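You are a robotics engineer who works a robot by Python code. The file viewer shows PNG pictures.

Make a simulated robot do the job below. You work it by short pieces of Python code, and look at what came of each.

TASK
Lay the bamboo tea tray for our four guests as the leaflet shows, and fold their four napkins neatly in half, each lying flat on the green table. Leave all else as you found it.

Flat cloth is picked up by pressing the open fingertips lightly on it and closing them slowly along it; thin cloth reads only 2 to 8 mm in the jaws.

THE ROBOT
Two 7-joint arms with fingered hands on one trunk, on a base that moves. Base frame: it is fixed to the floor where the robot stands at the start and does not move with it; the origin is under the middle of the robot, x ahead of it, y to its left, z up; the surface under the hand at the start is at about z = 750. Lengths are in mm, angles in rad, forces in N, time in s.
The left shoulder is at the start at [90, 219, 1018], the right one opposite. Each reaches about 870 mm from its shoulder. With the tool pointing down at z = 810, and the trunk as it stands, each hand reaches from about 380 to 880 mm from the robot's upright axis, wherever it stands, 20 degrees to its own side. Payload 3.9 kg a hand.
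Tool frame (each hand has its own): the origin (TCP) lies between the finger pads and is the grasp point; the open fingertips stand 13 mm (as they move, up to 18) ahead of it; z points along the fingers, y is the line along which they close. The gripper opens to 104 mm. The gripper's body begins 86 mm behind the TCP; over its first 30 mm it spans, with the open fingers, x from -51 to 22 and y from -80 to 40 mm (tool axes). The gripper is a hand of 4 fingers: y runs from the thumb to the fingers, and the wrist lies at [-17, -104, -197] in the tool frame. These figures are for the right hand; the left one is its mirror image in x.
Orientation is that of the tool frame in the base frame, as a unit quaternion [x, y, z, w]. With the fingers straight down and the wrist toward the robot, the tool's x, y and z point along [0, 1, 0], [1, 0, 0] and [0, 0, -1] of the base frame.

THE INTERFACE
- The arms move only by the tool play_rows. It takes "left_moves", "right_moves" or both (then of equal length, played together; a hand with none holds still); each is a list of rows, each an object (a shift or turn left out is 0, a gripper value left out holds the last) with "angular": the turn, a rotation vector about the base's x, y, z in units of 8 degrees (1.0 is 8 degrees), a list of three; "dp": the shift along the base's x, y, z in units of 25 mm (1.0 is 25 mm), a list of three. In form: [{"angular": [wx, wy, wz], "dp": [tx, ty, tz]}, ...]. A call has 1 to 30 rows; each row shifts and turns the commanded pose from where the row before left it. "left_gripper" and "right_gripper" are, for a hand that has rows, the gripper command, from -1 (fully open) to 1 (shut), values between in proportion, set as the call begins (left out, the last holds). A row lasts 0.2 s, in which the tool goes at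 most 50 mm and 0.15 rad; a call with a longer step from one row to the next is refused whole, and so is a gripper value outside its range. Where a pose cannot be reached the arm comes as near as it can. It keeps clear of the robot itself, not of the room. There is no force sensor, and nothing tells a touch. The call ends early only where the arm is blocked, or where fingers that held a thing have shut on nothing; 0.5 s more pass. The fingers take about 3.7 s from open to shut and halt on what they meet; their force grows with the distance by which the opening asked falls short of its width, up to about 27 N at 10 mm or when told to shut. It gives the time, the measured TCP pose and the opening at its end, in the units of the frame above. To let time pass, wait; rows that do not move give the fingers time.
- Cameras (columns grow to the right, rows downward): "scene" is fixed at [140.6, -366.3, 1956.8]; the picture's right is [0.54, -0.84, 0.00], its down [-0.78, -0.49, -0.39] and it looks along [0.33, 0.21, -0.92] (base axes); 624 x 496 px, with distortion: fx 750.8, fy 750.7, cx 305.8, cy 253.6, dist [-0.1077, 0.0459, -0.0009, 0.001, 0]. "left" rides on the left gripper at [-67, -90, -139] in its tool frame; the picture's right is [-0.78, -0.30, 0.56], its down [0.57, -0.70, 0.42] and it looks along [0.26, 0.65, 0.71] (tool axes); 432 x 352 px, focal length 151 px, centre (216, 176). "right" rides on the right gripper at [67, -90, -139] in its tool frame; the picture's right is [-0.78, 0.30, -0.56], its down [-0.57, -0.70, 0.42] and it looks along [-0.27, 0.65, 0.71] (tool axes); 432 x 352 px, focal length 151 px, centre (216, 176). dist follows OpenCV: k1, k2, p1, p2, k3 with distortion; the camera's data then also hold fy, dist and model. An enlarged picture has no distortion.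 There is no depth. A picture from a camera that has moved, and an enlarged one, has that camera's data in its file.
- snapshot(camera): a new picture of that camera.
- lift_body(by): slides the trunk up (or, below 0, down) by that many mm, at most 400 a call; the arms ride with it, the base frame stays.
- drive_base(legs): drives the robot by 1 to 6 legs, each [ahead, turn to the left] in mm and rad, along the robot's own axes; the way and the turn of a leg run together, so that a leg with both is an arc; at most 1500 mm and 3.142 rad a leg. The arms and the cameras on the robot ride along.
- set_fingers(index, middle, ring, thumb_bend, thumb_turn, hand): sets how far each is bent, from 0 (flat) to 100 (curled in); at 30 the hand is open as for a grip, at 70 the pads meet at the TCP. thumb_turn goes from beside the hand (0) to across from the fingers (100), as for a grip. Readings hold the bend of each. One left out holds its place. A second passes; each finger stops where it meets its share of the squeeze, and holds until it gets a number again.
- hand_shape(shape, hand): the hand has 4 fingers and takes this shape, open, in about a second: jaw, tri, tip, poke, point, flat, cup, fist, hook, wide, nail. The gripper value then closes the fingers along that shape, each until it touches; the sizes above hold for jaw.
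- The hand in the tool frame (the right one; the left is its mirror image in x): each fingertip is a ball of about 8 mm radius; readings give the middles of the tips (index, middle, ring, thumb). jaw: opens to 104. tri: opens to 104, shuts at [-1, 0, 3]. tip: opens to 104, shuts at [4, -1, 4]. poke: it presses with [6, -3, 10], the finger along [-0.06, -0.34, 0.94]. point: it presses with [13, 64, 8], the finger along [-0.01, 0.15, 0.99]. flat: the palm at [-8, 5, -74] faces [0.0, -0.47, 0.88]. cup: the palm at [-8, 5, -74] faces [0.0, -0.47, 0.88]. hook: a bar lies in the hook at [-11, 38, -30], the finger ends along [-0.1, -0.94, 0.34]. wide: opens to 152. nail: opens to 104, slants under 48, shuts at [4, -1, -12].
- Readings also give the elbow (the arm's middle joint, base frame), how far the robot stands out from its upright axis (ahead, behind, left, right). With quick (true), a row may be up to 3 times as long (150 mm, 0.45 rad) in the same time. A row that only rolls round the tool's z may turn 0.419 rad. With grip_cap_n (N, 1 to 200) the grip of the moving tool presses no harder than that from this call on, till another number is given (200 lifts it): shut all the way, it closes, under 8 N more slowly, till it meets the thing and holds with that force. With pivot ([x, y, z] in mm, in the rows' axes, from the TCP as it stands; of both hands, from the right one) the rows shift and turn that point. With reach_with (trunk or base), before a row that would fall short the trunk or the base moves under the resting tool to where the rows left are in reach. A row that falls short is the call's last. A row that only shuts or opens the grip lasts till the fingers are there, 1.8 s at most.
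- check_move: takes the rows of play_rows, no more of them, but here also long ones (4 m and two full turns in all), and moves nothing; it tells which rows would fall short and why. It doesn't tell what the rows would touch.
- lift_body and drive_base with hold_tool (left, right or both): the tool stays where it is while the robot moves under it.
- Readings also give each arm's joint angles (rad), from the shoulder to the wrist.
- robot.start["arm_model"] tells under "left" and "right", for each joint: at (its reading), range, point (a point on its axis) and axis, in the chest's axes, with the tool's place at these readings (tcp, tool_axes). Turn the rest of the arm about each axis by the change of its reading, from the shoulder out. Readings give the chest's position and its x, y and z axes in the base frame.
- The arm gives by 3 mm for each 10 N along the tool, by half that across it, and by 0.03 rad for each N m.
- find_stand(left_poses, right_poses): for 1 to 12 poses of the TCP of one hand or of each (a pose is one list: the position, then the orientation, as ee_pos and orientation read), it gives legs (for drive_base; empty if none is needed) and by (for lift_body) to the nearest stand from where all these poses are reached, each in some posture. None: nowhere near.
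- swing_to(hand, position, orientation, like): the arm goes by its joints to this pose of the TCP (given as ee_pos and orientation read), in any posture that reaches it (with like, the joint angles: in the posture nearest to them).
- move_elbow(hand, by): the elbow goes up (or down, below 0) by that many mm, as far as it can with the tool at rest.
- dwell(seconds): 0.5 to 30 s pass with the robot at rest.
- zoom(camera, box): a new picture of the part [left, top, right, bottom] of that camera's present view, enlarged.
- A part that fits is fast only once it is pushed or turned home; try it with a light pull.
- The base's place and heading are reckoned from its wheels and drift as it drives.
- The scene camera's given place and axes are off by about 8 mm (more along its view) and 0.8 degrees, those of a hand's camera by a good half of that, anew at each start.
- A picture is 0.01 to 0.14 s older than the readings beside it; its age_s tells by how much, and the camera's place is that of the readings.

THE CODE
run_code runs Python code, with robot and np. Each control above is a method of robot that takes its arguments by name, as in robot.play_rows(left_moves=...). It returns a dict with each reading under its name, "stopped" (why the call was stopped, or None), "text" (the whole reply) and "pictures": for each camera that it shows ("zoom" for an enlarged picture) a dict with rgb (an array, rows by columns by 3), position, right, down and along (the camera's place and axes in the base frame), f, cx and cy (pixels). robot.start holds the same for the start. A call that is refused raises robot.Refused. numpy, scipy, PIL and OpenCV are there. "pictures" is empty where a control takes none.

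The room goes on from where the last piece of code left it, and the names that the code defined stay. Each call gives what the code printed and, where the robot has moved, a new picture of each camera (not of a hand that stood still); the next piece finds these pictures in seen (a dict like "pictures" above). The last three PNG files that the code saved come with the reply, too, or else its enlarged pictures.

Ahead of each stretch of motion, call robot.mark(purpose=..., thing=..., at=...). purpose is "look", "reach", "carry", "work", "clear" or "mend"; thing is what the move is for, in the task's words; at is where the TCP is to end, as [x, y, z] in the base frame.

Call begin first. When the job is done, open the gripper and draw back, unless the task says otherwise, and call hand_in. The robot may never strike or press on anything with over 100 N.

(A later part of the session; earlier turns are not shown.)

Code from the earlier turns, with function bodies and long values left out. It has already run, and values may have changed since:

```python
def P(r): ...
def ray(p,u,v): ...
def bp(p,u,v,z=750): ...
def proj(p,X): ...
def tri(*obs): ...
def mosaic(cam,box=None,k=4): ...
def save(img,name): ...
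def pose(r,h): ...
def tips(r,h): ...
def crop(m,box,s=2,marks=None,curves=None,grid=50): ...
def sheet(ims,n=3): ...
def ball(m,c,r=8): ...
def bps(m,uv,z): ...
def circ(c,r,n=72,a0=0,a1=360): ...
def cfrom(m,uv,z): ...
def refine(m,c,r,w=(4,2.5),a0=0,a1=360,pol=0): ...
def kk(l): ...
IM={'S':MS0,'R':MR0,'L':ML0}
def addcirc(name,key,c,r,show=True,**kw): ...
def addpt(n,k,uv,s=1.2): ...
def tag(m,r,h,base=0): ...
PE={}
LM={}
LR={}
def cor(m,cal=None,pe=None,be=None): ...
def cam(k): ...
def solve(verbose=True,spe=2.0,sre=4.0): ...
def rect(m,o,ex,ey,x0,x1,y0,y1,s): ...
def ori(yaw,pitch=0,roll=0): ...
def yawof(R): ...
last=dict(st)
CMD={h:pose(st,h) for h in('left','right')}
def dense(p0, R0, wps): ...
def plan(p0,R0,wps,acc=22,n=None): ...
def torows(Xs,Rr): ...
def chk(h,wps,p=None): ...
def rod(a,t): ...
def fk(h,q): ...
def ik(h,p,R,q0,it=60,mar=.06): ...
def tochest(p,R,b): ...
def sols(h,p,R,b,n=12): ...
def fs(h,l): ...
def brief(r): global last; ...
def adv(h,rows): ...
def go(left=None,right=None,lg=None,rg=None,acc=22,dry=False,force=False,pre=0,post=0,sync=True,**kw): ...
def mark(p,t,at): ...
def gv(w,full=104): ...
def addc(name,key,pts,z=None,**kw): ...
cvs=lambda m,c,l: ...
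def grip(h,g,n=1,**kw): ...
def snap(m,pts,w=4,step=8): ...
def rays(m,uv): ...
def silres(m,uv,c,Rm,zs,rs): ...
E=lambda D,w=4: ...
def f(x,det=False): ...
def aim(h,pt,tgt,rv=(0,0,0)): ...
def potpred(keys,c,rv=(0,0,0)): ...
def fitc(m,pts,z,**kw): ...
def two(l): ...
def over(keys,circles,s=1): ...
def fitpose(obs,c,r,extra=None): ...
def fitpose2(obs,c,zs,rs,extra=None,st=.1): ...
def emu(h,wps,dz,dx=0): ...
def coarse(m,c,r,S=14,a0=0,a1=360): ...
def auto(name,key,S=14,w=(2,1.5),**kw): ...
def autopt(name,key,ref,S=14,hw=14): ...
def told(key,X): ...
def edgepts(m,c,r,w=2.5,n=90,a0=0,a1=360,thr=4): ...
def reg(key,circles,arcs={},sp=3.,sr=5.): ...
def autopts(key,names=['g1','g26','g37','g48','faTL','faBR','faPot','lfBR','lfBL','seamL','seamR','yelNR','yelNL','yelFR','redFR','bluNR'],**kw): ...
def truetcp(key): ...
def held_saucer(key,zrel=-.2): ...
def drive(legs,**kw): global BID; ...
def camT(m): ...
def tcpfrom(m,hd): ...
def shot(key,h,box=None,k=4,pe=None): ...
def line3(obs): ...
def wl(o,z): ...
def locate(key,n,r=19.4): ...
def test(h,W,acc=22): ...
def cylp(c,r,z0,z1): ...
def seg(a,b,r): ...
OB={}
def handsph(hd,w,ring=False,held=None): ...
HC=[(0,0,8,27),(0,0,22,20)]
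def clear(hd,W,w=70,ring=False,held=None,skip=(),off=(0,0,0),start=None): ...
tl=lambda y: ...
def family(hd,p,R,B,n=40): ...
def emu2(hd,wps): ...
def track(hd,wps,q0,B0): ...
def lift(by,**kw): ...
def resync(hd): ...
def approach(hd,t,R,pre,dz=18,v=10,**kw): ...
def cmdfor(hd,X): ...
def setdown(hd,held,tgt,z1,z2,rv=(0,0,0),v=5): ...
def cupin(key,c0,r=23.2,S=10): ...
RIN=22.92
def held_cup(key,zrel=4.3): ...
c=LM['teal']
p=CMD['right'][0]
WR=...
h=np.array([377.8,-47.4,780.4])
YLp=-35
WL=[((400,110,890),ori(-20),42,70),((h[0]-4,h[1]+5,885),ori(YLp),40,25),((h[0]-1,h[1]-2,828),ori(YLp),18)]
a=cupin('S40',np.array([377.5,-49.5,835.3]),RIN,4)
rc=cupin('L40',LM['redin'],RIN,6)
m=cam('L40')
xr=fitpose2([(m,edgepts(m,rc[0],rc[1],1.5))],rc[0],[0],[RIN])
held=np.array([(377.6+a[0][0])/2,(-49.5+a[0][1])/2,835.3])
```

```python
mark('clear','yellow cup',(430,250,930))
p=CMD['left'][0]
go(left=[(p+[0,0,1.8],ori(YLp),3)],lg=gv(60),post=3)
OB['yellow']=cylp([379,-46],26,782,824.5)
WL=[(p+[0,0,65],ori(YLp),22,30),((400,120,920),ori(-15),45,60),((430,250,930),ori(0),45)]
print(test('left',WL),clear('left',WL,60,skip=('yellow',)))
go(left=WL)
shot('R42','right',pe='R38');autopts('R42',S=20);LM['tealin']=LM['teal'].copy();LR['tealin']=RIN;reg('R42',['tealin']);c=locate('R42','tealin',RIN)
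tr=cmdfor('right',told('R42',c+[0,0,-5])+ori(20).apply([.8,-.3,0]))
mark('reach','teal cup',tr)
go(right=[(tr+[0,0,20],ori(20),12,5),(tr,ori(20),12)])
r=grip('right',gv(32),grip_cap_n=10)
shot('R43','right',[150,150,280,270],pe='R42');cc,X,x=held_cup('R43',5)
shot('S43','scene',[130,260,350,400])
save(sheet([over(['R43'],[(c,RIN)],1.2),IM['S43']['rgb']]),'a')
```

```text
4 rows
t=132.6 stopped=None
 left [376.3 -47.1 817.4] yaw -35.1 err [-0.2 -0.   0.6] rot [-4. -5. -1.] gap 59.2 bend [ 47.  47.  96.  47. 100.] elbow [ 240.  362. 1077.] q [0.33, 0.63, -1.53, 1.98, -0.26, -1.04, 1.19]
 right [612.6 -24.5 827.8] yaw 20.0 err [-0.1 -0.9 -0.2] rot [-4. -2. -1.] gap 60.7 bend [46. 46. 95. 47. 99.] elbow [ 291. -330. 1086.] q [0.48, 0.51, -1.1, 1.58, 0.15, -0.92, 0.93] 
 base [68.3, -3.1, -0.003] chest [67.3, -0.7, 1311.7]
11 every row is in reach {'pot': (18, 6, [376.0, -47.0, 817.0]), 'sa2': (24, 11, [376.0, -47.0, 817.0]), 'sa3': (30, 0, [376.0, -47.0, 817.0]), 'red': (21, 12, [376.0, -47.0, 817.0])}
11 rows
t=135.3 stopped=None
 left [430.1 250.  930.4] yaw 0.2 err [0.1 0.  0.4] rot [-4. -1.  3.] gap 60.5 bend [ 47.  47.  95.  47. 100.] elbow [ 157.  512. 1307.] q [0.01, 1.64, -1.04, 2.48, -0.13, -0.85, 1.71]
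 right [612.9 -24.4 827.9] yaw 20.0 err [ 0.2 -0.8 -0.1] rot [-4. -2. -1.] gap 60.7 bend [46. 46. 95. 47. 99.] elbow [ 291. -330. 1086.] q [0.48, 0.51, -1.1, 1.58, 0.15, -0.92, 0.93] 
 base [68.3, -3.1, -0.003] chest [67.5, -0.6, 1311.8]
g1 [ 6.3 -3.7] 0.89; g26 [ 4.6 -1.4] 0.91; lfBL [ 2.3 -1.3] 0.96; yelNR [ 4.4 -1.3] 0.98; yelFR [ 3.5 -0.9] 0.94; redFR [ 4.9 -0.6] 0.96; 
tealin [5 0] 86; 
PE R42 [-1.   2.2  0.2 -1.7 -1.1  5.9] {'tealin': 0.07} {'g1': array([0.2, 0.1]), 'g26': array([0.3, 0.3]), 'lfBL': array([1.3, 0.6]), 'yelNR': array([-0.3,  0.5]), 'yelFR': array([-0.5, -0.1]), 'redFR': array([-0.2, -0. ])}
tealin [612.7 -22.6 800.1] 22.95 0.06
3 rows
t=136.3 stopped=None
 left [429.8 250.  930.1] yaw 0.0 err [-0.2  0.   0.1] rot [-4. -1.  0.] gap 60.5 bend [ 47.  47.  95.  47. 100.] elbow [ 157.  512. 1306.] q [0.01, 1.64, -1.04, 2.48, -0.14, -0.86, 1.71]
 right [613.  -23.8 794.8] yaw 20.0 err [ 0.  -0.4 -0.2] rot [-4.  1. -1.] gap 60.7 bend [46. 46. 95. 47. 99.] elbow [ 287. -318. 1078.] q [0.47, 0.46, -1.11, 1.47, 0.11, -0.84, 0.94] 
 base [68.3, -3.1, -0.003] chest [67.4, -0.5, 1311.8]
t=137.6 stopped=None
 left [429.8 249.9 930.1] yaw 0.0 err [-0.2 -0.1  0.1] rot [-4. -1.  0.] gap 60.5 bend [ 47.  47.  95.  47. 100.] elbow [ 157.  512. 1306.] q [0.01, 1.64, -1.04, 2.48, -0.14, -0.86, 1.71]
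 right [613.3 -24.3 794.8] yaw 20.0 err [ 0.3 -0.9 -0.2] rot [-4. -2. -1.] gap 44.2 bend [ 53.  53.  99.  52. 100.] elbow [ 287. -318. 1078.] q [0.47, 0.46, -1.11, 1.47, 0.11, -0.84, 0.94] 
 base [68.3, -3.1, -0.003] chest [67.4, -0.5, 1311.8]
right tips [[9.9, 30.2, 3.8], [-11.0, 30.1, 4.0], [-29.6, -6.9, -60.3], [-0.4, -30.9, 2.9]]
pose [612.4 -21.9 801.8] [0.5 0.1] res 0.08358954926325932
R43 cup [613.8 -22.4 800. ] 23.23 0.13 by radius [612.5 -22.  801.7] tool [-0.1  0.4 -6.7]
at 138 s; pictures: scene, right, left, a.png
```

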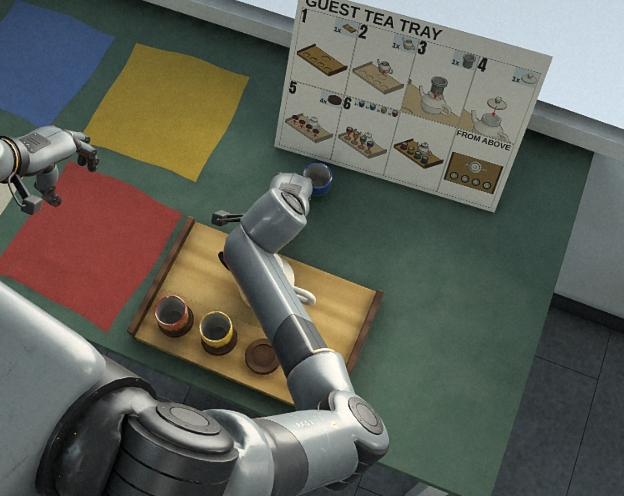

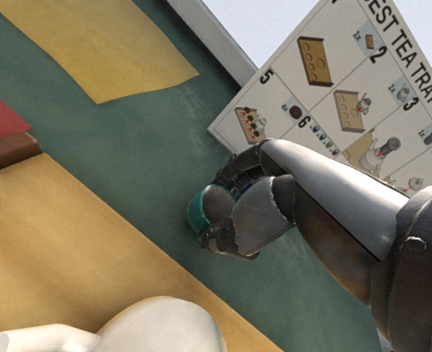

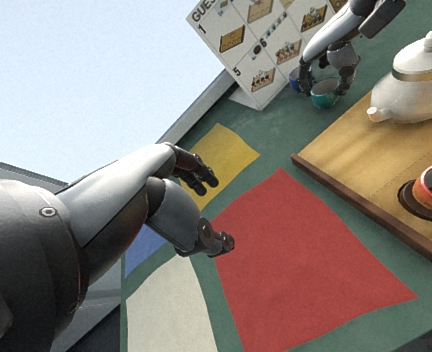

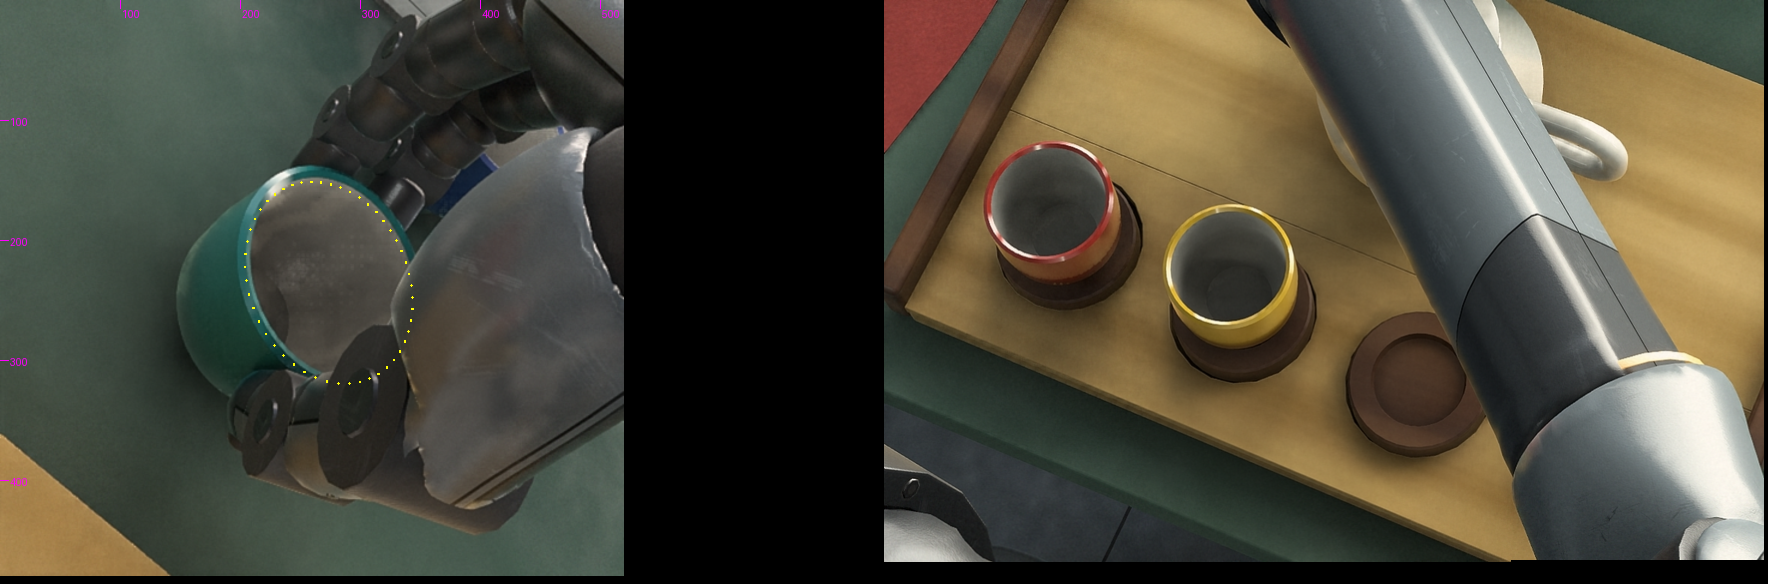

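```python
del OB['teal'];h=np.array([390.0,-126.5,780.4]);p=CMD['right'][0];HC2=HC+[(0,0,33,12)];Y=45
W=[(p+[0,0,50],ori(20),20,35),((585,-150,888),ori(25),42,60),((470,-200,890),ori(35),42,50),((h[0]-2,h[1]-12,868),ori(Y),35,25),((h[0]-1,h[1]-1.5,830),ori(Y),15)]
print(test('right',W),clear('right',W+[((h[0],h[1],818),ori(Y))],45,held=HC2,skip=('sa3',)),clear('right',[((h[0],h[1],817),ori(Y))],58,skip=('sa3',),start=(np.array([h[0],h[1],860]),ori(Y))))
cl=clear('right',W,45,held=HC2,skip=('sa3',));assert min(v[0] for v in cl.values())>10
mark('carry','teal cup',(h[0],h[1],817))
go(right=W);print(last['right_fingertips'])
shot('R44','right',pe='R38');autopts('R44',S=20,names=['g1','g26','g37','seamL','seamR','yelNR','yelFR']);reg('R44',['sa4','redin']);cc,X,x=held_cup('R44',6)
save(IM['R44'],'a')
```

```text
16 every row is in reach {'pot': (27, 6, [390.0, -127.0, 820.0]), 'blue': (22, 6, [613.0, -23.0, 795.0]), 'yellow': (21, 1, [390.0, -127.0, 820.0])} {'pot': (20, 6, [390.0, -126.0, 818.0]), 'yellow': (19, 1, [390.0, -126.0, 818.0])}
16 rows
t=141.2 stopped=None
 left [429.7 249.9 930.2] yaw 0.0 err [-0.3 -0.1  0.2] rot [-4. -1.  0.] gap 60.5 bend [ 47.  47.  95.  47. 100.] elbow [ 157.  512. 1306.] q [0.01, 1.64, -1.04, 2.48, -0.14, -0.86, 1.71]
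 right [ 389.4 -128.   830. ] yaw 45.0 err [0.4 0.  0. ] rot [-6.  2. -0.] gap 44.0 bend [ 53.  53. 100.  52. 100.] elbow [ 140. -473. 1162.] q [-0.04, 1.12, -1.1, 2.22, 0.03, -0.6, 0.64] 
 base [68.3, -3.1, -0.003] chest [67.3, -0.6, 1312.5]
[[9.9, 30.2, 3.8], [-10.7, 29.2, 4.0], [-30.6, -4.2, -63.9], [-0.4, -30.9, 2.9]]
g1 [-0.6 -3.2] 0.97; g26 [ 0.2 -2.8] 0.92; seamR [ 1.3 -1.7] 0.93; yelNR [-0.5 -1.6] 0.91; yelFR [-0.2 -1. ] 0.88; 
sa4 [ 1 -2] 86; redin [-1 -2] 84; 
PE R44 [-0.4  0.7  1.  -0.8 -2.   4.4] {'sa4': 0.06, 'redin': 0.08} {'g1': array([0.5, 0.6]), 'g26': array([-0. ,  0.7]), 'seamR': array([-0.1, -0. ]), 'yelNR': array([0. , 0.2]), 'yelFR': array([-0.1, -0.3])}
pose [ 389.5 -126.9  836.6] [0.6 0.1] res 0.11450848669220079
R44 cup [ 389.2 -126.9  836.9] 22.89 0.11 by radius [ 389.4 -126.9  836.7] tool [-0.2  0.9 -5.8]
at 141 s; pictures: scene, right, a.png
```

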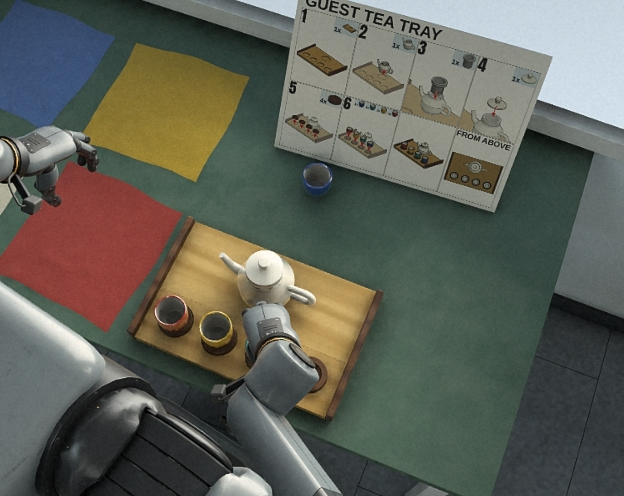

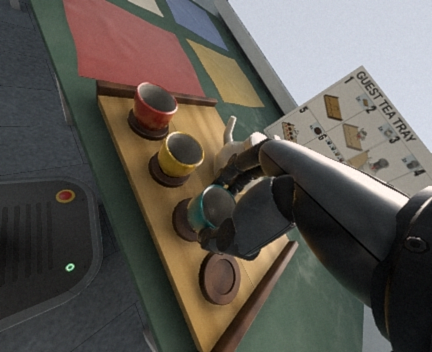

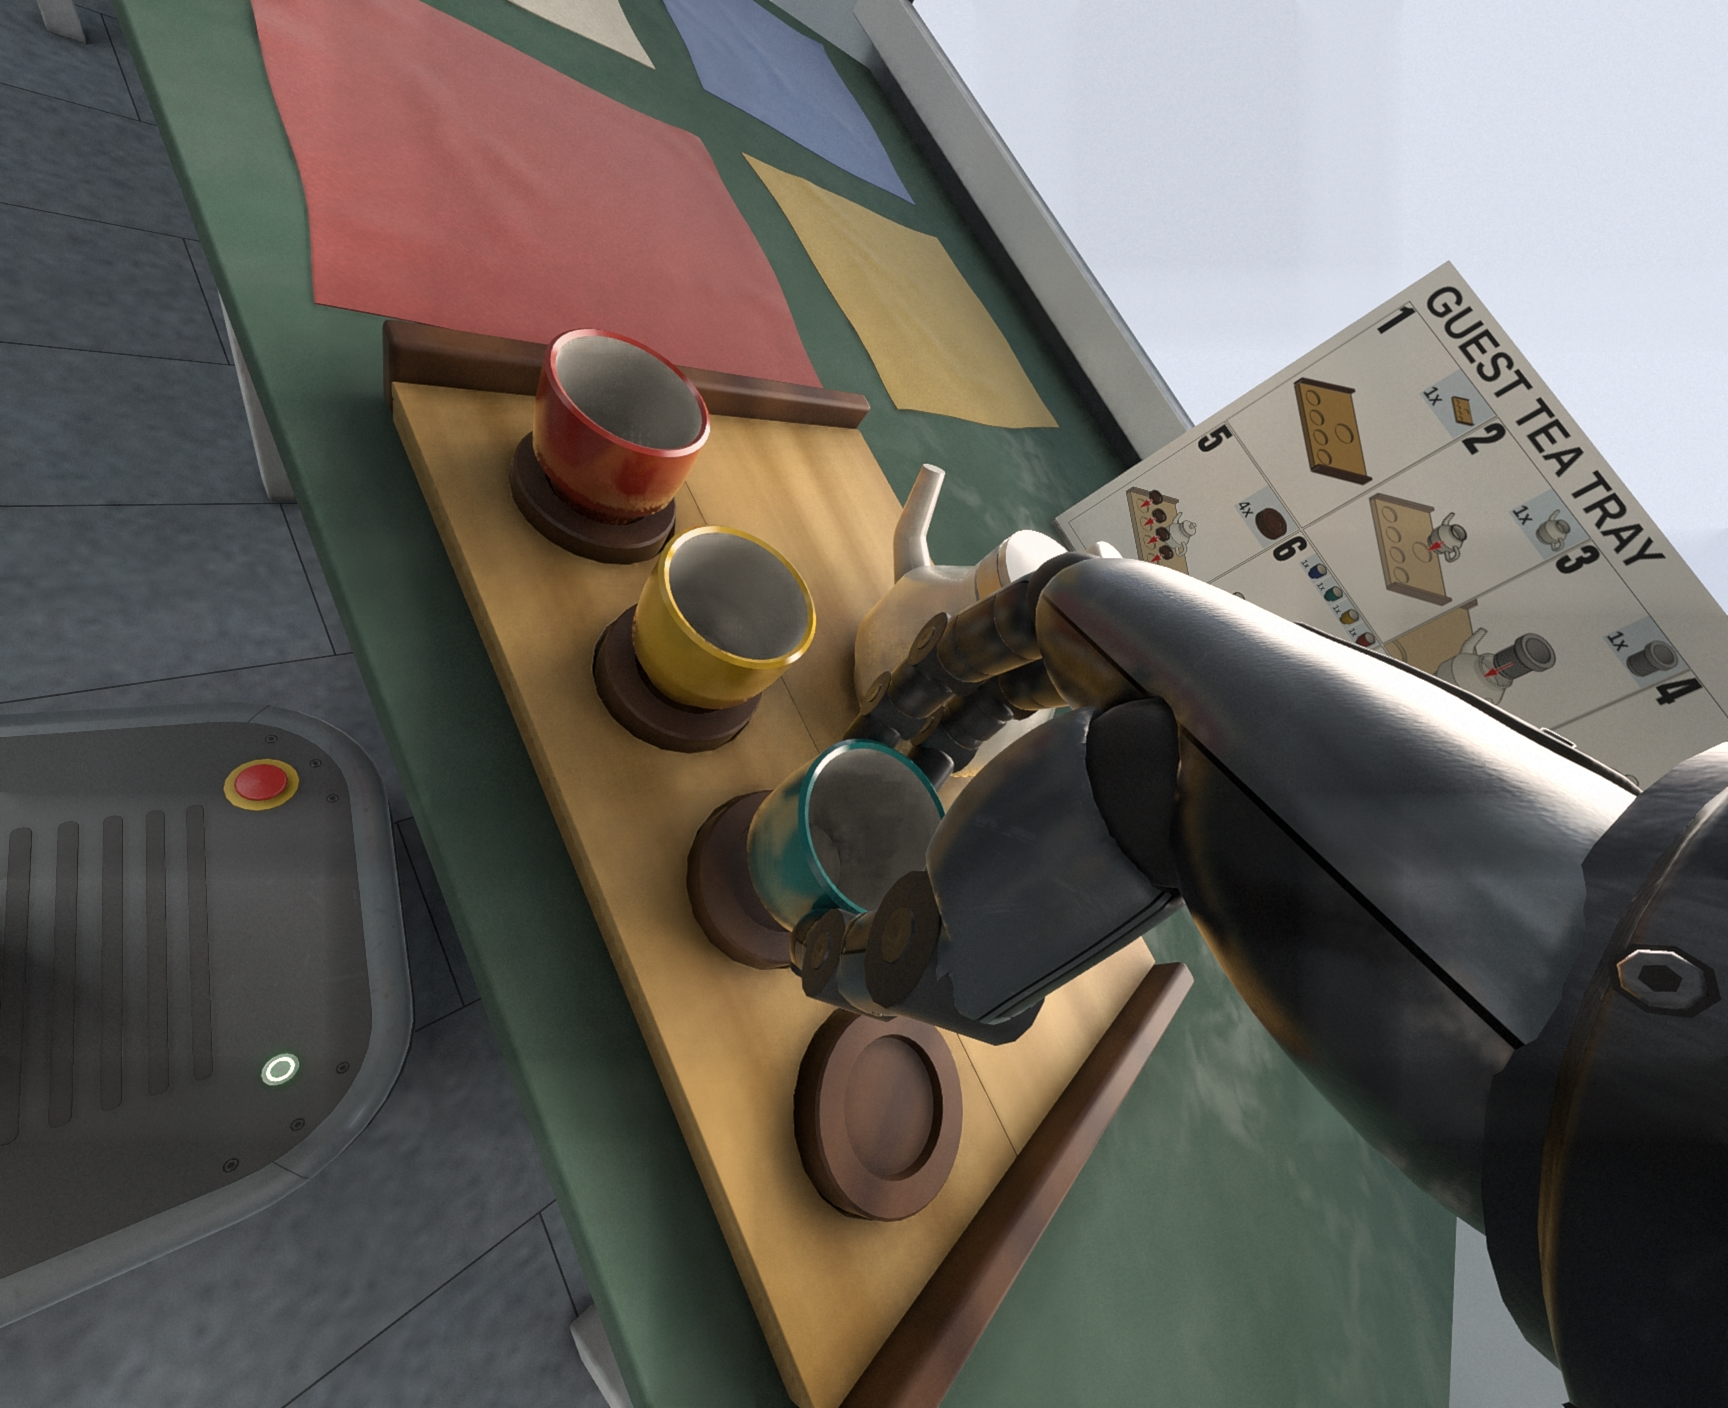

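```python
mark('carry','teal cup',[390,-127.6,817])
r=setdown('right',(389.4,-126.9,836.7),h,830.5,823.9,v=6)
brief(last)
shot('R45','right',[150,150,280,270],pe='R44')
print(held_cup('R45'))
```

```text
2 rows
t=141.9 stopped=None
 left [429.8 249.9 930.1] yaw 0.0 err [-0.2 -0.1  0.1] rot [-4. -1.  0.] gap 60.5 bend [ 47.  47.  95.  47. 100.] elbow [ 157.  512. 1306.] q [0.01, 1.64, -1.04, 2.47, -0.14, -0.86, 1.71]
 right [ 389.4 -128.2  823.3] yaw 45.0 err [-0.6 -0.6 -0.5] rot [-4.  2. -0.] gap 44.0 bend [ 53.  53. 100.  52. 100.] elbow [ 139. -471. 1159.] q [-0.04, 1.1, -1.1, 2.19, 0.02, -0.59, 0.64] 
 base [68.3, -3.1, -0.003] chest [67.4, -0.6, 1312.5]
off at the rim [-0.6 -0.6 -0.5]
3 rows
t=142.8 stopped=None
 left [429.7 249.9 930.2] yaw 0.0 err [-0.3 -0.1  0.2] rot [-4. -1.  0.] gap 60.5 bend [ 47.  47.  95.  47. 100.] elbow [ 157.  512. 1306.] q [0.01, 1.64, -1.04, 2.47, -0.14, -0.86, 1.71]
 right [ 390.4 -127.4  818.1] yaw 45.0 err [-0.  -0.2  0.4] rot [-4.  2. -0.] gap 44.0 bend [ 53.  54. 100.  52. 100.] elbow [ 139. -468. 1155.] q [-0.04, 1.09, -1.1, 2.17, 0.01, -0.58, 0.64] 
 base [68.3, -3.1, -0.003] chest [67.2, -0.6, 1312.6]
off seated [0.4 0.2 0.9] [[9.9, 30.2, 3.8], [-10.7, 29.2, 4.0], [-30.6, -4.2, -63.9], [0.6, -31.7, 2.5]]
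t=142.8 stopped=None
 left [429.7 249.9 930.2] yaw 0.0 err [-0.3 -0.1  0.2] rot [-4. -1.  0.] gap 60.5 bend [ 47.  47.  95.  47. 100.] elbow [ 157.  512. 1306.] q [0.01, 1.64, -1.04, 2.47, -0.14, -0.86, 1.71]
 right [ 390.4 -127.4  818.1] yaw 45.0 err [-0.  -0.2  0.4] rot [-4.  2. -0.] gap 44.0 bend [ 53.  54. 100.  52. 100.] elbow [ 139. -468. 1155.] q [-0.04, 1.09, -1.1, 2.17, 0.01, -0.58, 0.64] 
 base [68.3, -3.1, -0.003] chest [67.2, -0.6, 1312.6]
pose [ 389.5 -126.7  826. ] [-0.2 -0.2] res 0.08558253404171408
R45 cup [ 391.6 -126.3  823.3] 23.36 0.11 by radius [ 389.7 -126.6  825.8] tool [ 0.1  0.3 -6.7]
(array([ 391.6, -126.3,  823.3]), array([ 389.7, -126.6,  825.8]), array([ 389.5, -126.7,  826. ,   -0. ,   -0. ]))
at 143 s; pictures: scene, right, 1338_zoom.png, 1339_zoom.png, 1340_zoom.png
```

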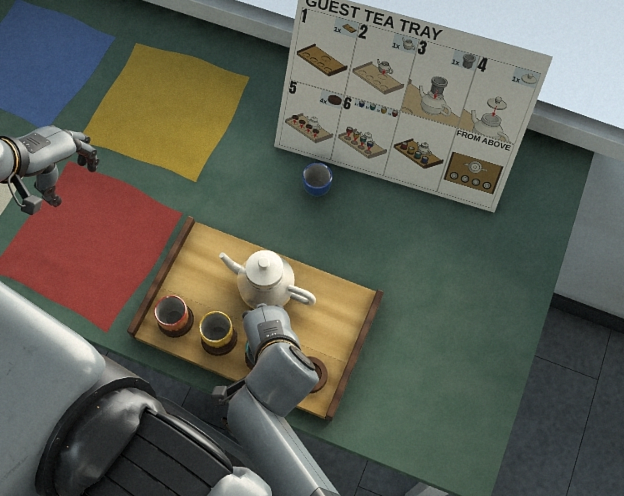

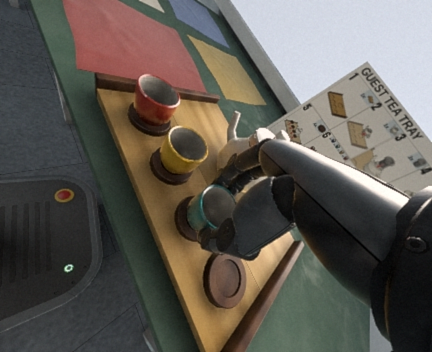

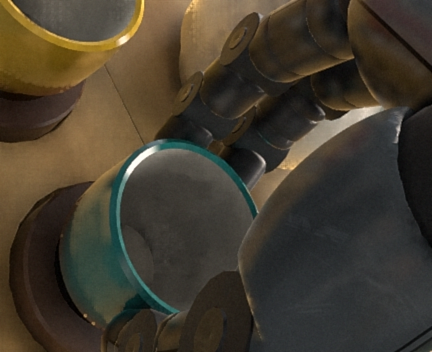

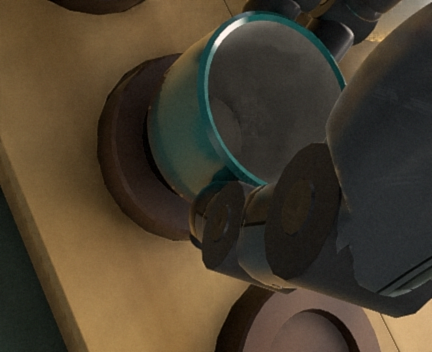

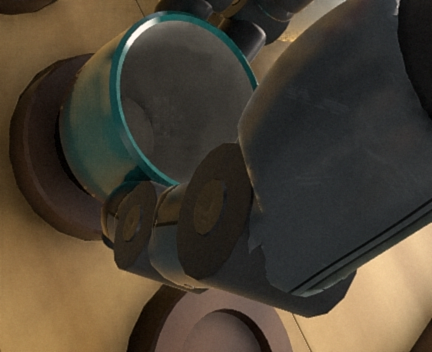

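```python
OB['teal']=cylp(h,26,782,824.5)
print(list(OB.keys()))
if 'tealcup' in OB: pass
p0=np.array(CMD['right'][0]); print(p0)
W=[(np.array([391,-127,885]),ori(45),30,20),(np.array([470,-215,900]),ori(35),48,50),(np.array([640,-130,890]),ori(25),48,40),(np.array([706,-33,870]),ori(20),48,20),(np.array([707.8,-32.5,828]),ori(20),25,0)]
print(clear('right',W,60,skip=('blue','teal')))
print(test('right',W))
print(LM['blue'] if 'blue' in LM else None, LR.get('blue'))
```

```text
['pot', 'blue', 'leaflet', 'sill', 'rails', 'sa1', 'sa2', 'sa3', 'sa4', 'red', 'yellow', 'teal']
[ 390.4 -127.2  817.7]
{'pot': (19, 6, [390.0, -127.0, 818.0]), 'sa3': (25, 11, [390.0, -127.0, 818.0]), 'yellow': (20, 1, [390.0, -127.0, 818.0])}
14 every row is in reach
[707.8 -31.1 800.1] 25.815764673858396
at 143 s; pictures: scene
```

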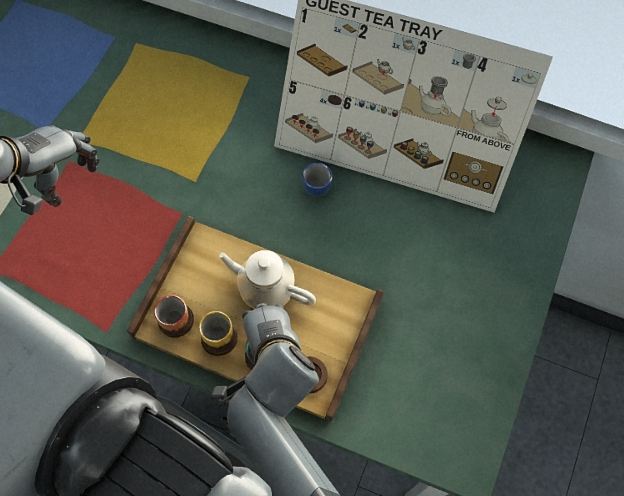

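```python
W=[(np.array([391,-127,900]),ori(45),35,25),(np.array([470,-112,925]),ori(38),48,40),(np.array([640,-58,915]),ori(25),48,40),(np.array([704,-34,870]),ori(20),48,25),(np.array([707.8,-32.5,828]),ori(20),25,0)]
for i in range(1,5): print(i,clear('right',W[i:i+1],60,skip=('blue',),start=(W[i-1][0],W[i-1][1])))
print(test('right',W))
print(OB['leaflet'].min(0),OB['leaflet'].max(0))
print(clear('right',[(np.array([707.8,-32.5,795]),ori(20),25,0)],60,skip=('blue',),start=(W[-1][0],W[-1][1])))
print(LM['lfBL'],LM['lfBR'])
```

```text
1 {'pot': (29, 0, [456.0, -115.0, 921.0])}
2 {}
3 {}
4 {}
13 every row is in reach
[ 739.1 -325.9  758.2] [ 980.7  112.7 1017.5]
{'leaflet': (24, 5, [708.0, -32.0, 798.0])}
[738.4  81.6 758.2] [ 833.6 -325.9  758.3]
at 143 s; pictures: scene
```

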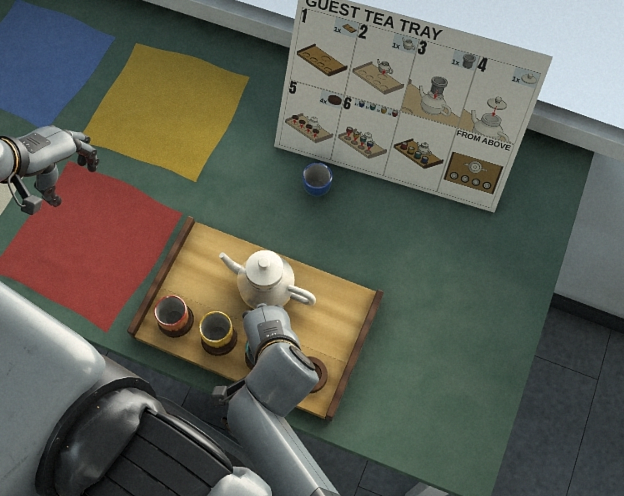

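```python
mark('clear','teal cup',[391,-127,900])
r=grip('right',gv(58)); brief(r)
mark('reach','blue cup',[707.8,-32.5,828])
r=go(right=W,rg=gv(60)); brief(last)
shot('R46','right')
save(IM['R46']['rgb'] if isinstance(IM['R46'],dict) and 'rgb' in IM['R46'] else IM['R46'],'a.png')
```

```text
t=144.1 stopped=None
 left [429.8 249.8 930.2] yaw 0.0 err [-0.2 -0.2  0.2] rot [-4. -1.  0.] gap 60.5 bend [ 47.  47.  95.  47. 100.] elbow [ 157.  512. 1306.] q [0.01, 1.64, -1.04, 2.47, -0.14, -0.86, 1.71]
 right [ 390.3 -127.9  817.6] yaw 45.0 err [-0.1 -0.7 -0.1] rot [-4.  2. -0.] gap 57.0 bend [ 48.  48.  96.  48. 100.] elbow [ 139. -468. 1155.] q [-0.04, 1.09, -1.1, 2.17, 0.02, -0.58, 0.64] 
 base [68.3, -3.1, -0.003] chest [67.3, -0.6, 1312.5]
right tips [[9.6, 36.2, 4.2], [-10.3, 35.8, 3.2], [-29.9, -7.3, -54.8], [0.2, -37.3, 2.8]]
t=144.1 stopped=None
 left [429.8 249.8 930.2] yaw 0.0 err [-0.2 -0.2  0.2] rot [-4. -1.  0.] gap 60.5 bend [ 47.  47.  95.  47. 100.] elbow [ 157.  512. 1306.] q [0.01, 1.64, -1.04, 2.47, -0.14, -0.86, 1.71]
 right [ 390.3 -127.9  817.6] yaw 45.0 err [-0.1 -0.7 -0.1] rot [-4.  2. -0.] gap 57.0 bend [ 48.  48.  96.  48. 100.] elbow [ 139. -468. 1155.] q [-0.04, 1.09, -1.1, 2.17, 0.02, -0.58, 0.64] 
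 base [68.3, -3.1, -0.003] chest [67.3, -0.6, 1312.5]
13 rows
t=147.2 stopped=None
 left [430.  250.2 929.9] yaw 0.0 err [ 0.   0.2 -0.1] rot [-4. -1.  0.] gap 60.5 bend [ 47.  47.  95.  47. 100.] elbow [ 157.  512. 1306.] q [0.01, 1.64, -1.04, 2.47, -0.14, -0.86, 1.71]
 right [707.7 -32.7 828.5] yaw 20.2 err [-0.1 -0.2  0.5] rot [-4.  1.  4.] gap 59.0 bend [ 47.  47.  95.  47. 100.] elbow [ 346. -289. 1114.] q [0.7, 0.4, -1.09, 1.22, 0.38, -0.77, 0.77] 
 base [68.3, -3.1, -0.003] chest [67.6, -0.3, 1312.5]
t=147.2 stopped=None
 left [430.  250.2 929.9] yaw 0.0 err [ 0.   0.2 -0.1] rot [-4. -1.  0.] gap 60.5 bend [ 47.  47.  95.  47. 100.] elbow [ 157.  512. 1306.] q [0.01, 1.64, -1.04, 2.47, -0.14, -0.86, 1.71]
 right [707.7 -32.7 828.5] yaw 20.2 err [-0.1 -0.2  0.5] rot [-4.  1.  4.] gap 59.0 bend [ 47.  47.  95.  47. 100.] elbow [ 346. -289. 1114.] q [0.7, 0.4, -1.09, 1.22, 0.38, -0.77, 0.77] 
 base [68.3, -3.1, -0.003] chest [67.6, -0.3, 1312.5]
at 147 s; pictures: scene, right, a.png.png
```

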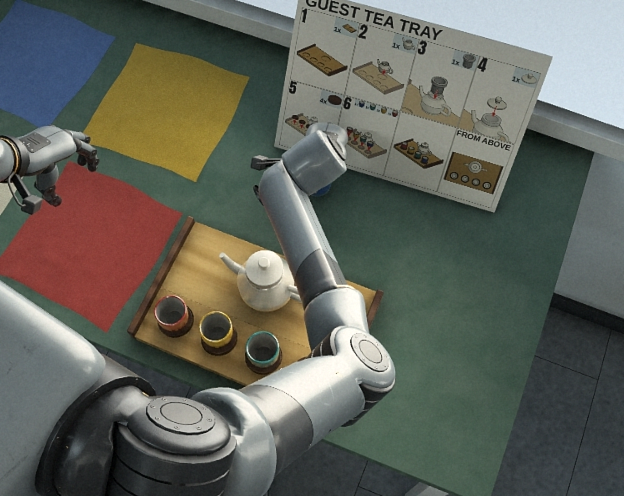

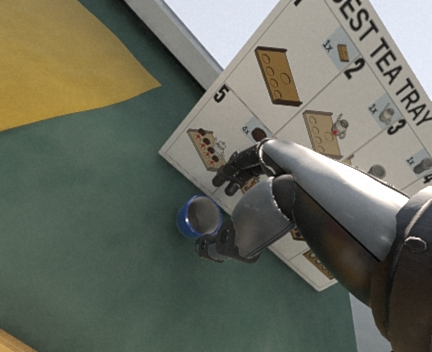

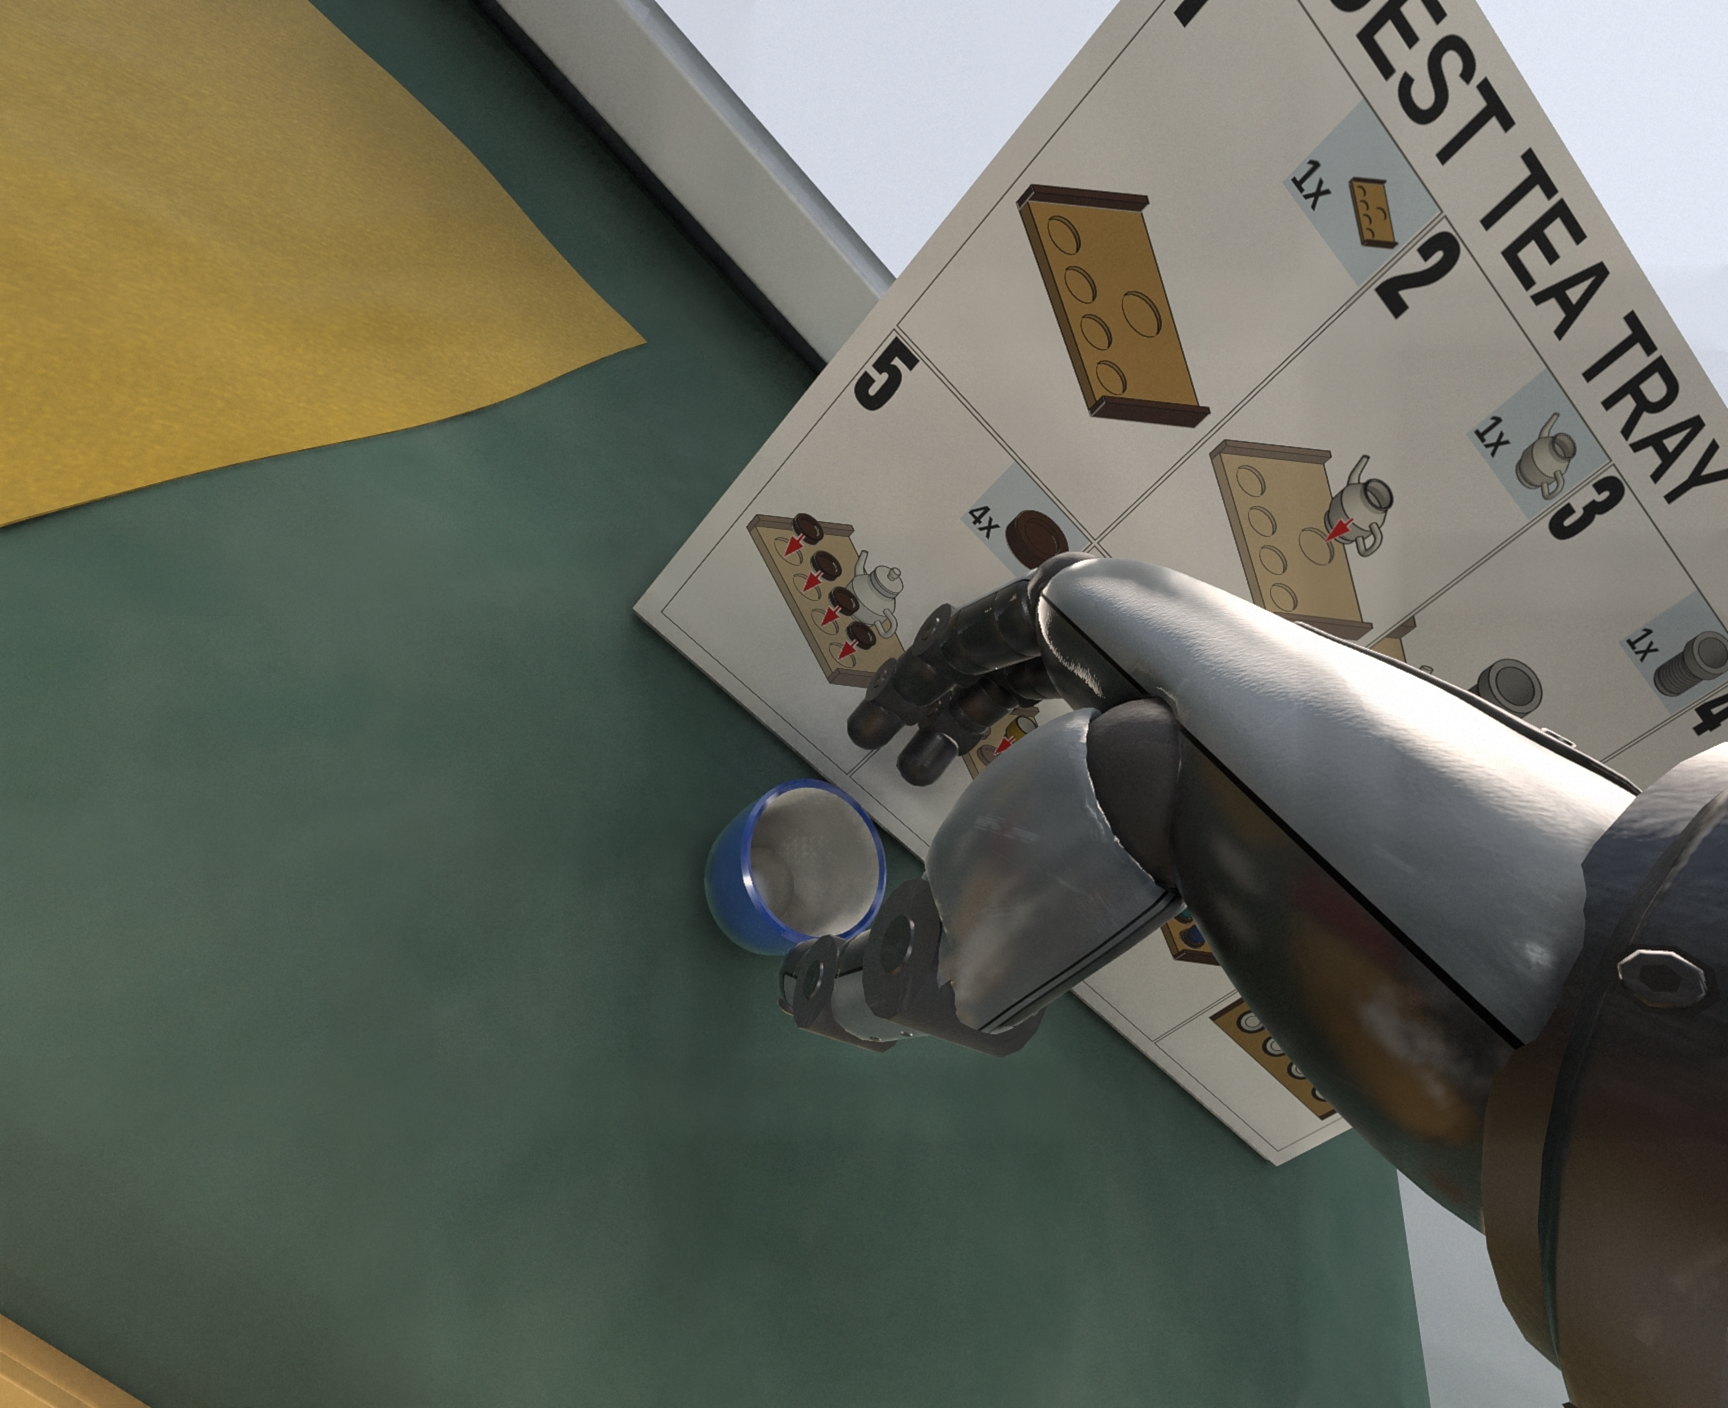

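```python
PE['R46']=PE['R44'].copy()*0 if False else PE.get('R46',None)
if PE['R46'] is None: del PE['R46']
print(autopts('R46'))
print(reg('R46',[]))
print(PE['R46'], truetcp('R46'))
print(cupin('R46',np.array([707.8,-31.1,800.3]),r=22.92))
```

```text
g26 [6.4 5.5] 0.78; faBR [-0.3  4.1] 0.98; lfBR [-0.5  4.2] 0.98; lfBL [6.5 2.2] 0.98; yelFR [8.2 3.9] 0.97; 
None

PE R46 [-1.5  2.1  0.3 -3.6 -1.8  5.7] {} {'g26': array([-0.9,  0.4]), 'faBR': array([0.3, 0.2]), 'lfBR': array([ 0.2, -0.2]), 'lfBL': array([ 1. , -0.1]), 'yelFR': array([-0.6, -0.7])}
None
[-1.5  2.1  0.3 -3.6 -1.8  5.7] (array([706.1, -30.7, 828.6]), Rotation.from_matrix(array([[-0.4,  0.9,  0. ],
                            [ 0.9,  0.4, -0. ],
                            [-0. , -0. , -1. ]])))
(array([707.6, -31.4, 800.3]), np.float64(22.96617923070288), 0.06961279591933689)
at 147 s; pictures: none, as the robot has not moved
```

```python
t=told('R46',np.array([707.6,-31.4,795.3])); print(t)
c=cmdfor('right',t); print(c)
mark('reach','blue cup',list(map(float,t)))
r=go(right=[(np.array([c[0],c[1],812]),ori(20),18,4),(c,ori(20),14,0)])
r=grip('right',gv(32),grip_cap_n=10)
shot('R47','right',[150,150,280,270],pe='R46')
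print(held_cup('R47'))
```

```text
[709.1 -33.5 795. ]
[709.2 -33.3 794.5]
3 rows
t=148.2 stopped=None
 left [429.9 250.1 930.2] yaw 0.0 err [-0.1  0.1  0.2] rot [-4. -1.  0.] gap 60.5 bend [ 47.  47.  95.  47. 100.] elbow [ 157.  512. 1306.] q [0.01, 1.64, -1.04, 2.48, -0.14, -0.86, 1.71]
 right [709.  -33.9 794.1] yaw 20.2 err [-0.2 -0.6 -0.4] rot [-4.  1.  4.] gap 59.0 bend [ 47.  47.  95.  47. 100.] elbow [ 344. -271. 1106.] q [0.69, 0.33, -1.1, 1.07, 0.36, -0.67, 0.77] 
 base [68.3, -3.1, -0.003] chest [67.5, -0.4, 1312.4]
t=149.3 stopped=None
 left [429.9 250.  930.2] yaw 0.0 err [-0.1  0.   0.2] rot [-4. -1.  0.] gap 60.5 bend [ 47.  47.  95.  47. 100.] elbow [ 157.  512. 1306.] q [0.01, 1.64, -1.04, 2.48, -0.14, -0.86, 1.71]
 right [709.  -33.8 793.9] yaw 20.1 err [-0.2 -0.5 -0.6] rot [-4.  1.  2.] gap 44.8 bend [ 53.  54.  98.  53. 100.] elbow [ 344. -270. 1106.] q [0.69, 0.33, -1.1, 1.07, 0.36, -0.67, 0.77] 
 base [68.3, -3.1, -0.003] chest [67.5, -0.5, 1312.4]
right tips [[10.2, 30.4, 4.4], [-10.8, 29.5, 3.1], [-29.8, -7.0, -58.5], [-0.5, -30.8, 3.6]]
pose [709.2 -30.8 801. ] [-0.9 -0.5] res 0.05969625181775593
R47 cup [710.9 -31.2 798.7] 23.31 0.11 by radius [709.2 -30.7 800.9] tool [ 0.3  2.  -6.5]
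(array([710.9, -31.2, 798.7]), array([709.2, -30.7, 800.9]), array([709.2, -30.8, 801. ,  -0. ,  -0. ]))
at 149 s; pictures: scene, right, 1379_zoom.png, 1380_zoom.png, 1381_zoom.png
```

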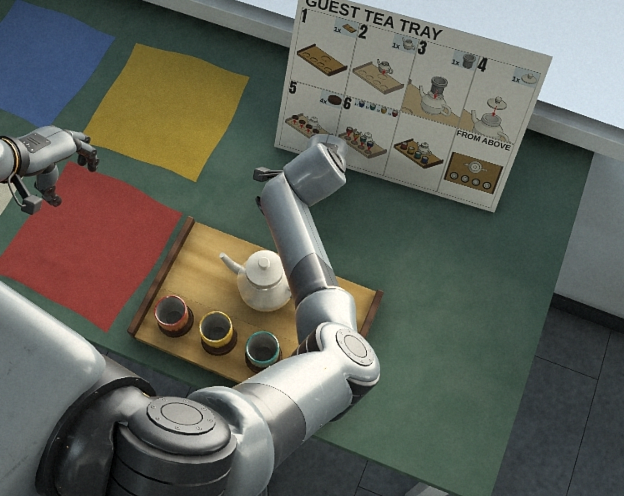

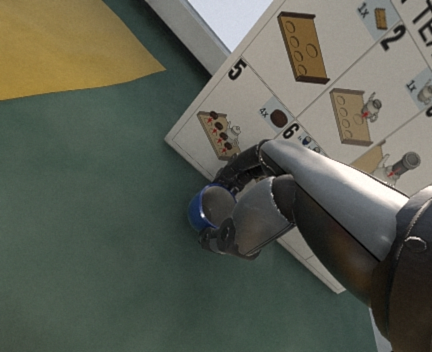

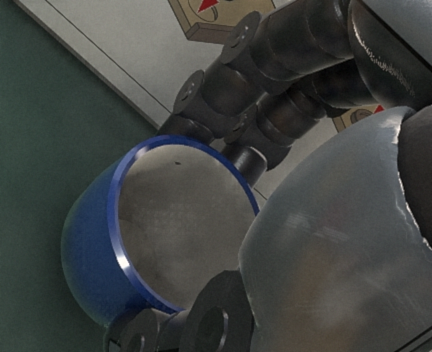

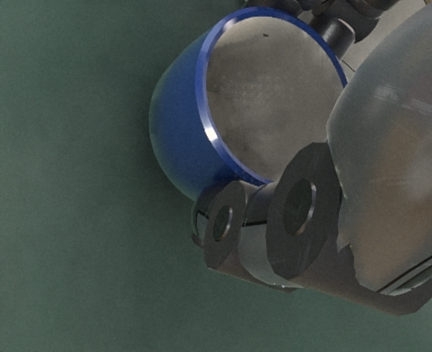

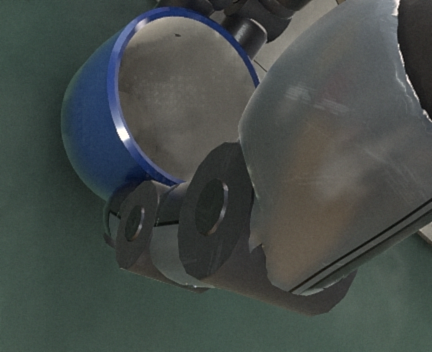

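```python
h=np.array([404.2,-205.7,780.4])
OB.pop('blue',None)
for yaw in (30,35,45):
    Wc=[(np.array([705,-37,850]),ori(20),25,25),(np.array([620,-135,888]),ori(24),45,50),(np.array([490,-215,888]),ori(yaw-3),45,45),(np.array([404,-208,865]),ori(yaw),40,18),(np.array([403.8,-208,830]),ori(yaw),18,0)]
    print(yaw,clear('right',Wc,45,held=HC2,skip=('sa4',)),test('right',Wc))
    print('  open',clear('right',[(np.array([403.8,-208,817]),ori(yaw),18,0)],59,skip=('sa4',),start=(Wc[-1][0],Wc[-1][1])))
```

```text
30 {'leaflet': (28, 5, [709.0, -33.0, 795.0]), 'teal': (30, 21, [404.0, -208.0, 832.0])} 14 every row is in reach
  open {}
35 {'leaflet': (28, 5, [709.0, -33.0, 795.0]), 'teal': (30, 21, [404.0, -208.0, 832.0])} 14 every row is in reach
  open {'rails': (30, 11, [404.0, -208.0, 818.0]), 'teal': (29, 1, [404.0, -208.0, 818.0])}
45 {'leaflet': (28, 5, [709.0, -33.0, 795.0]), 'teal': (25, 0, [404.0, -208.0, 832.0])} 14 every row is in reach
  open {'rails': (26, 11, [404.0, -208.0, 818.0]), 'teal': (22, 1, [404.0, -208.0, 818.0])}
at 149 s; pictures: scene
```

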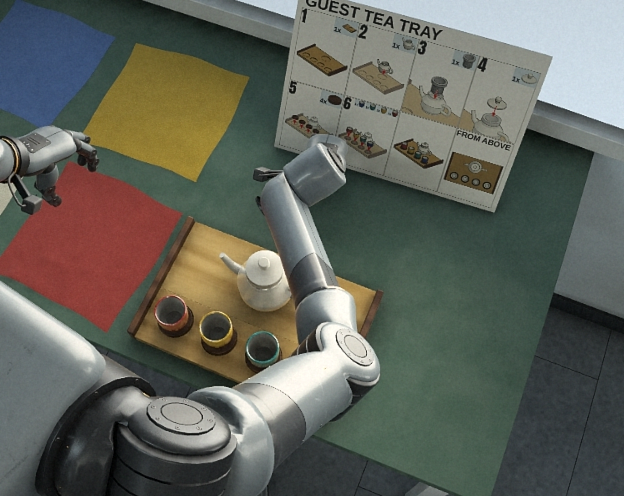

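```python
yaw=30
Wc=[(np.array([705,-37,850]),ori(20),25,25),(np.array([620,-135,888]),ori(24),45,50),(np.array([490,-215,888]),ori(yaw-2),45,45),(np.array([402,-208,865]),ori(yaw),40,18),(np.array([402,-208,830]),ori(yaw),18,0)]
mark('carry','blue cup',[402.5,-208,817])
r=go(right=Wc)
shot('R48','right')
print(autopts('R48'))
print(reg('R48',['sa1','sa2','sa3','sa4']))
print(held_cup('R48'))
over(['R48'],['sa1','sa2','sa3','sa4'],1) if False else None
```

```text
14 rows
t=152.5 stopped=None
 left [429.7 250.  930.3] yaw 0.0 err [-0.3  0.   0.3] rot [-4. -1.  0.] gap 60.5 bend [ 47.  47.  95.  47. 100.] elbow [ 157.  512. 1306.] q [0.01, 1.64, -1.04, 2.48, -0.14, -0.86, 1.71]
 right [ 401.4 -208.2  829.8] yaw 30.1 err [-0.6 -0.2 -0.2] rot [0. 4. 2.] gap 44.3 bend [ 53.  54. 100.  52. 100.] elbow [  96. -485. 1189.] q [-0.27, 1.2, -0.85, 2.19, -0.05, -0.53, 0.84] 
 base [68.3, -3.1, -0.003] chest [67.2, -0.7, 1311.7]
g1 [0.9 4.3] 0.97; g26 [0.7 2.7] 0.84; g37 [-0.2  3.2] 0.91; g48 [-0.8  3.4] 0.84; faTL [-0.8  2.9] 0.97; yelNR [2.3 2. ] 0.89; yelFR [2.2 3. ] 0.88; 
None
sa1 [4 2] 43; sa2 [3 1] 46; sa3 [6 1] 28; sa4 [ 8 -8] 27; 
PE R48 [-1.3  0.9 -1.7  5.4 -4.6 -2.5] {'sa1': 0.14, 'sa2': 0.39, 'sa3': 0.27, 'sa4': 1.63} {'g1': array([-4.5, -0.7]), 'g26': array([-2.2, -1.3]), 'g37': array([-1. , -2.7]), 'g48': array([-0. , -3.7]), 'faTL': array([ 0.5, -3.1]), 'yelNR': array([-2.2,  0.9]), 'yelFR': array([-3.8, -0.1])}
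None
pose [ 401.4 -206.9  834.3] [ 0.4 -0.1] res 0.04842742876346649
R48 cup [ 403.1 -207.1  832.3] 23.3 0.07 by radius [ 401.4 -206.9  834.4] tool [-0.3  1.5 -6.4]
(array([ 403.1, -207.1,  832.3]), array([ 401.4, -206.9,  834.4]), array([ 401.4, -206.9,  834.3,    0. ,   -0. ]))
at 153 s; pictures: scene, right, 1411_zoom.png, 1412_zoom.png, 1413_zoom.png
```

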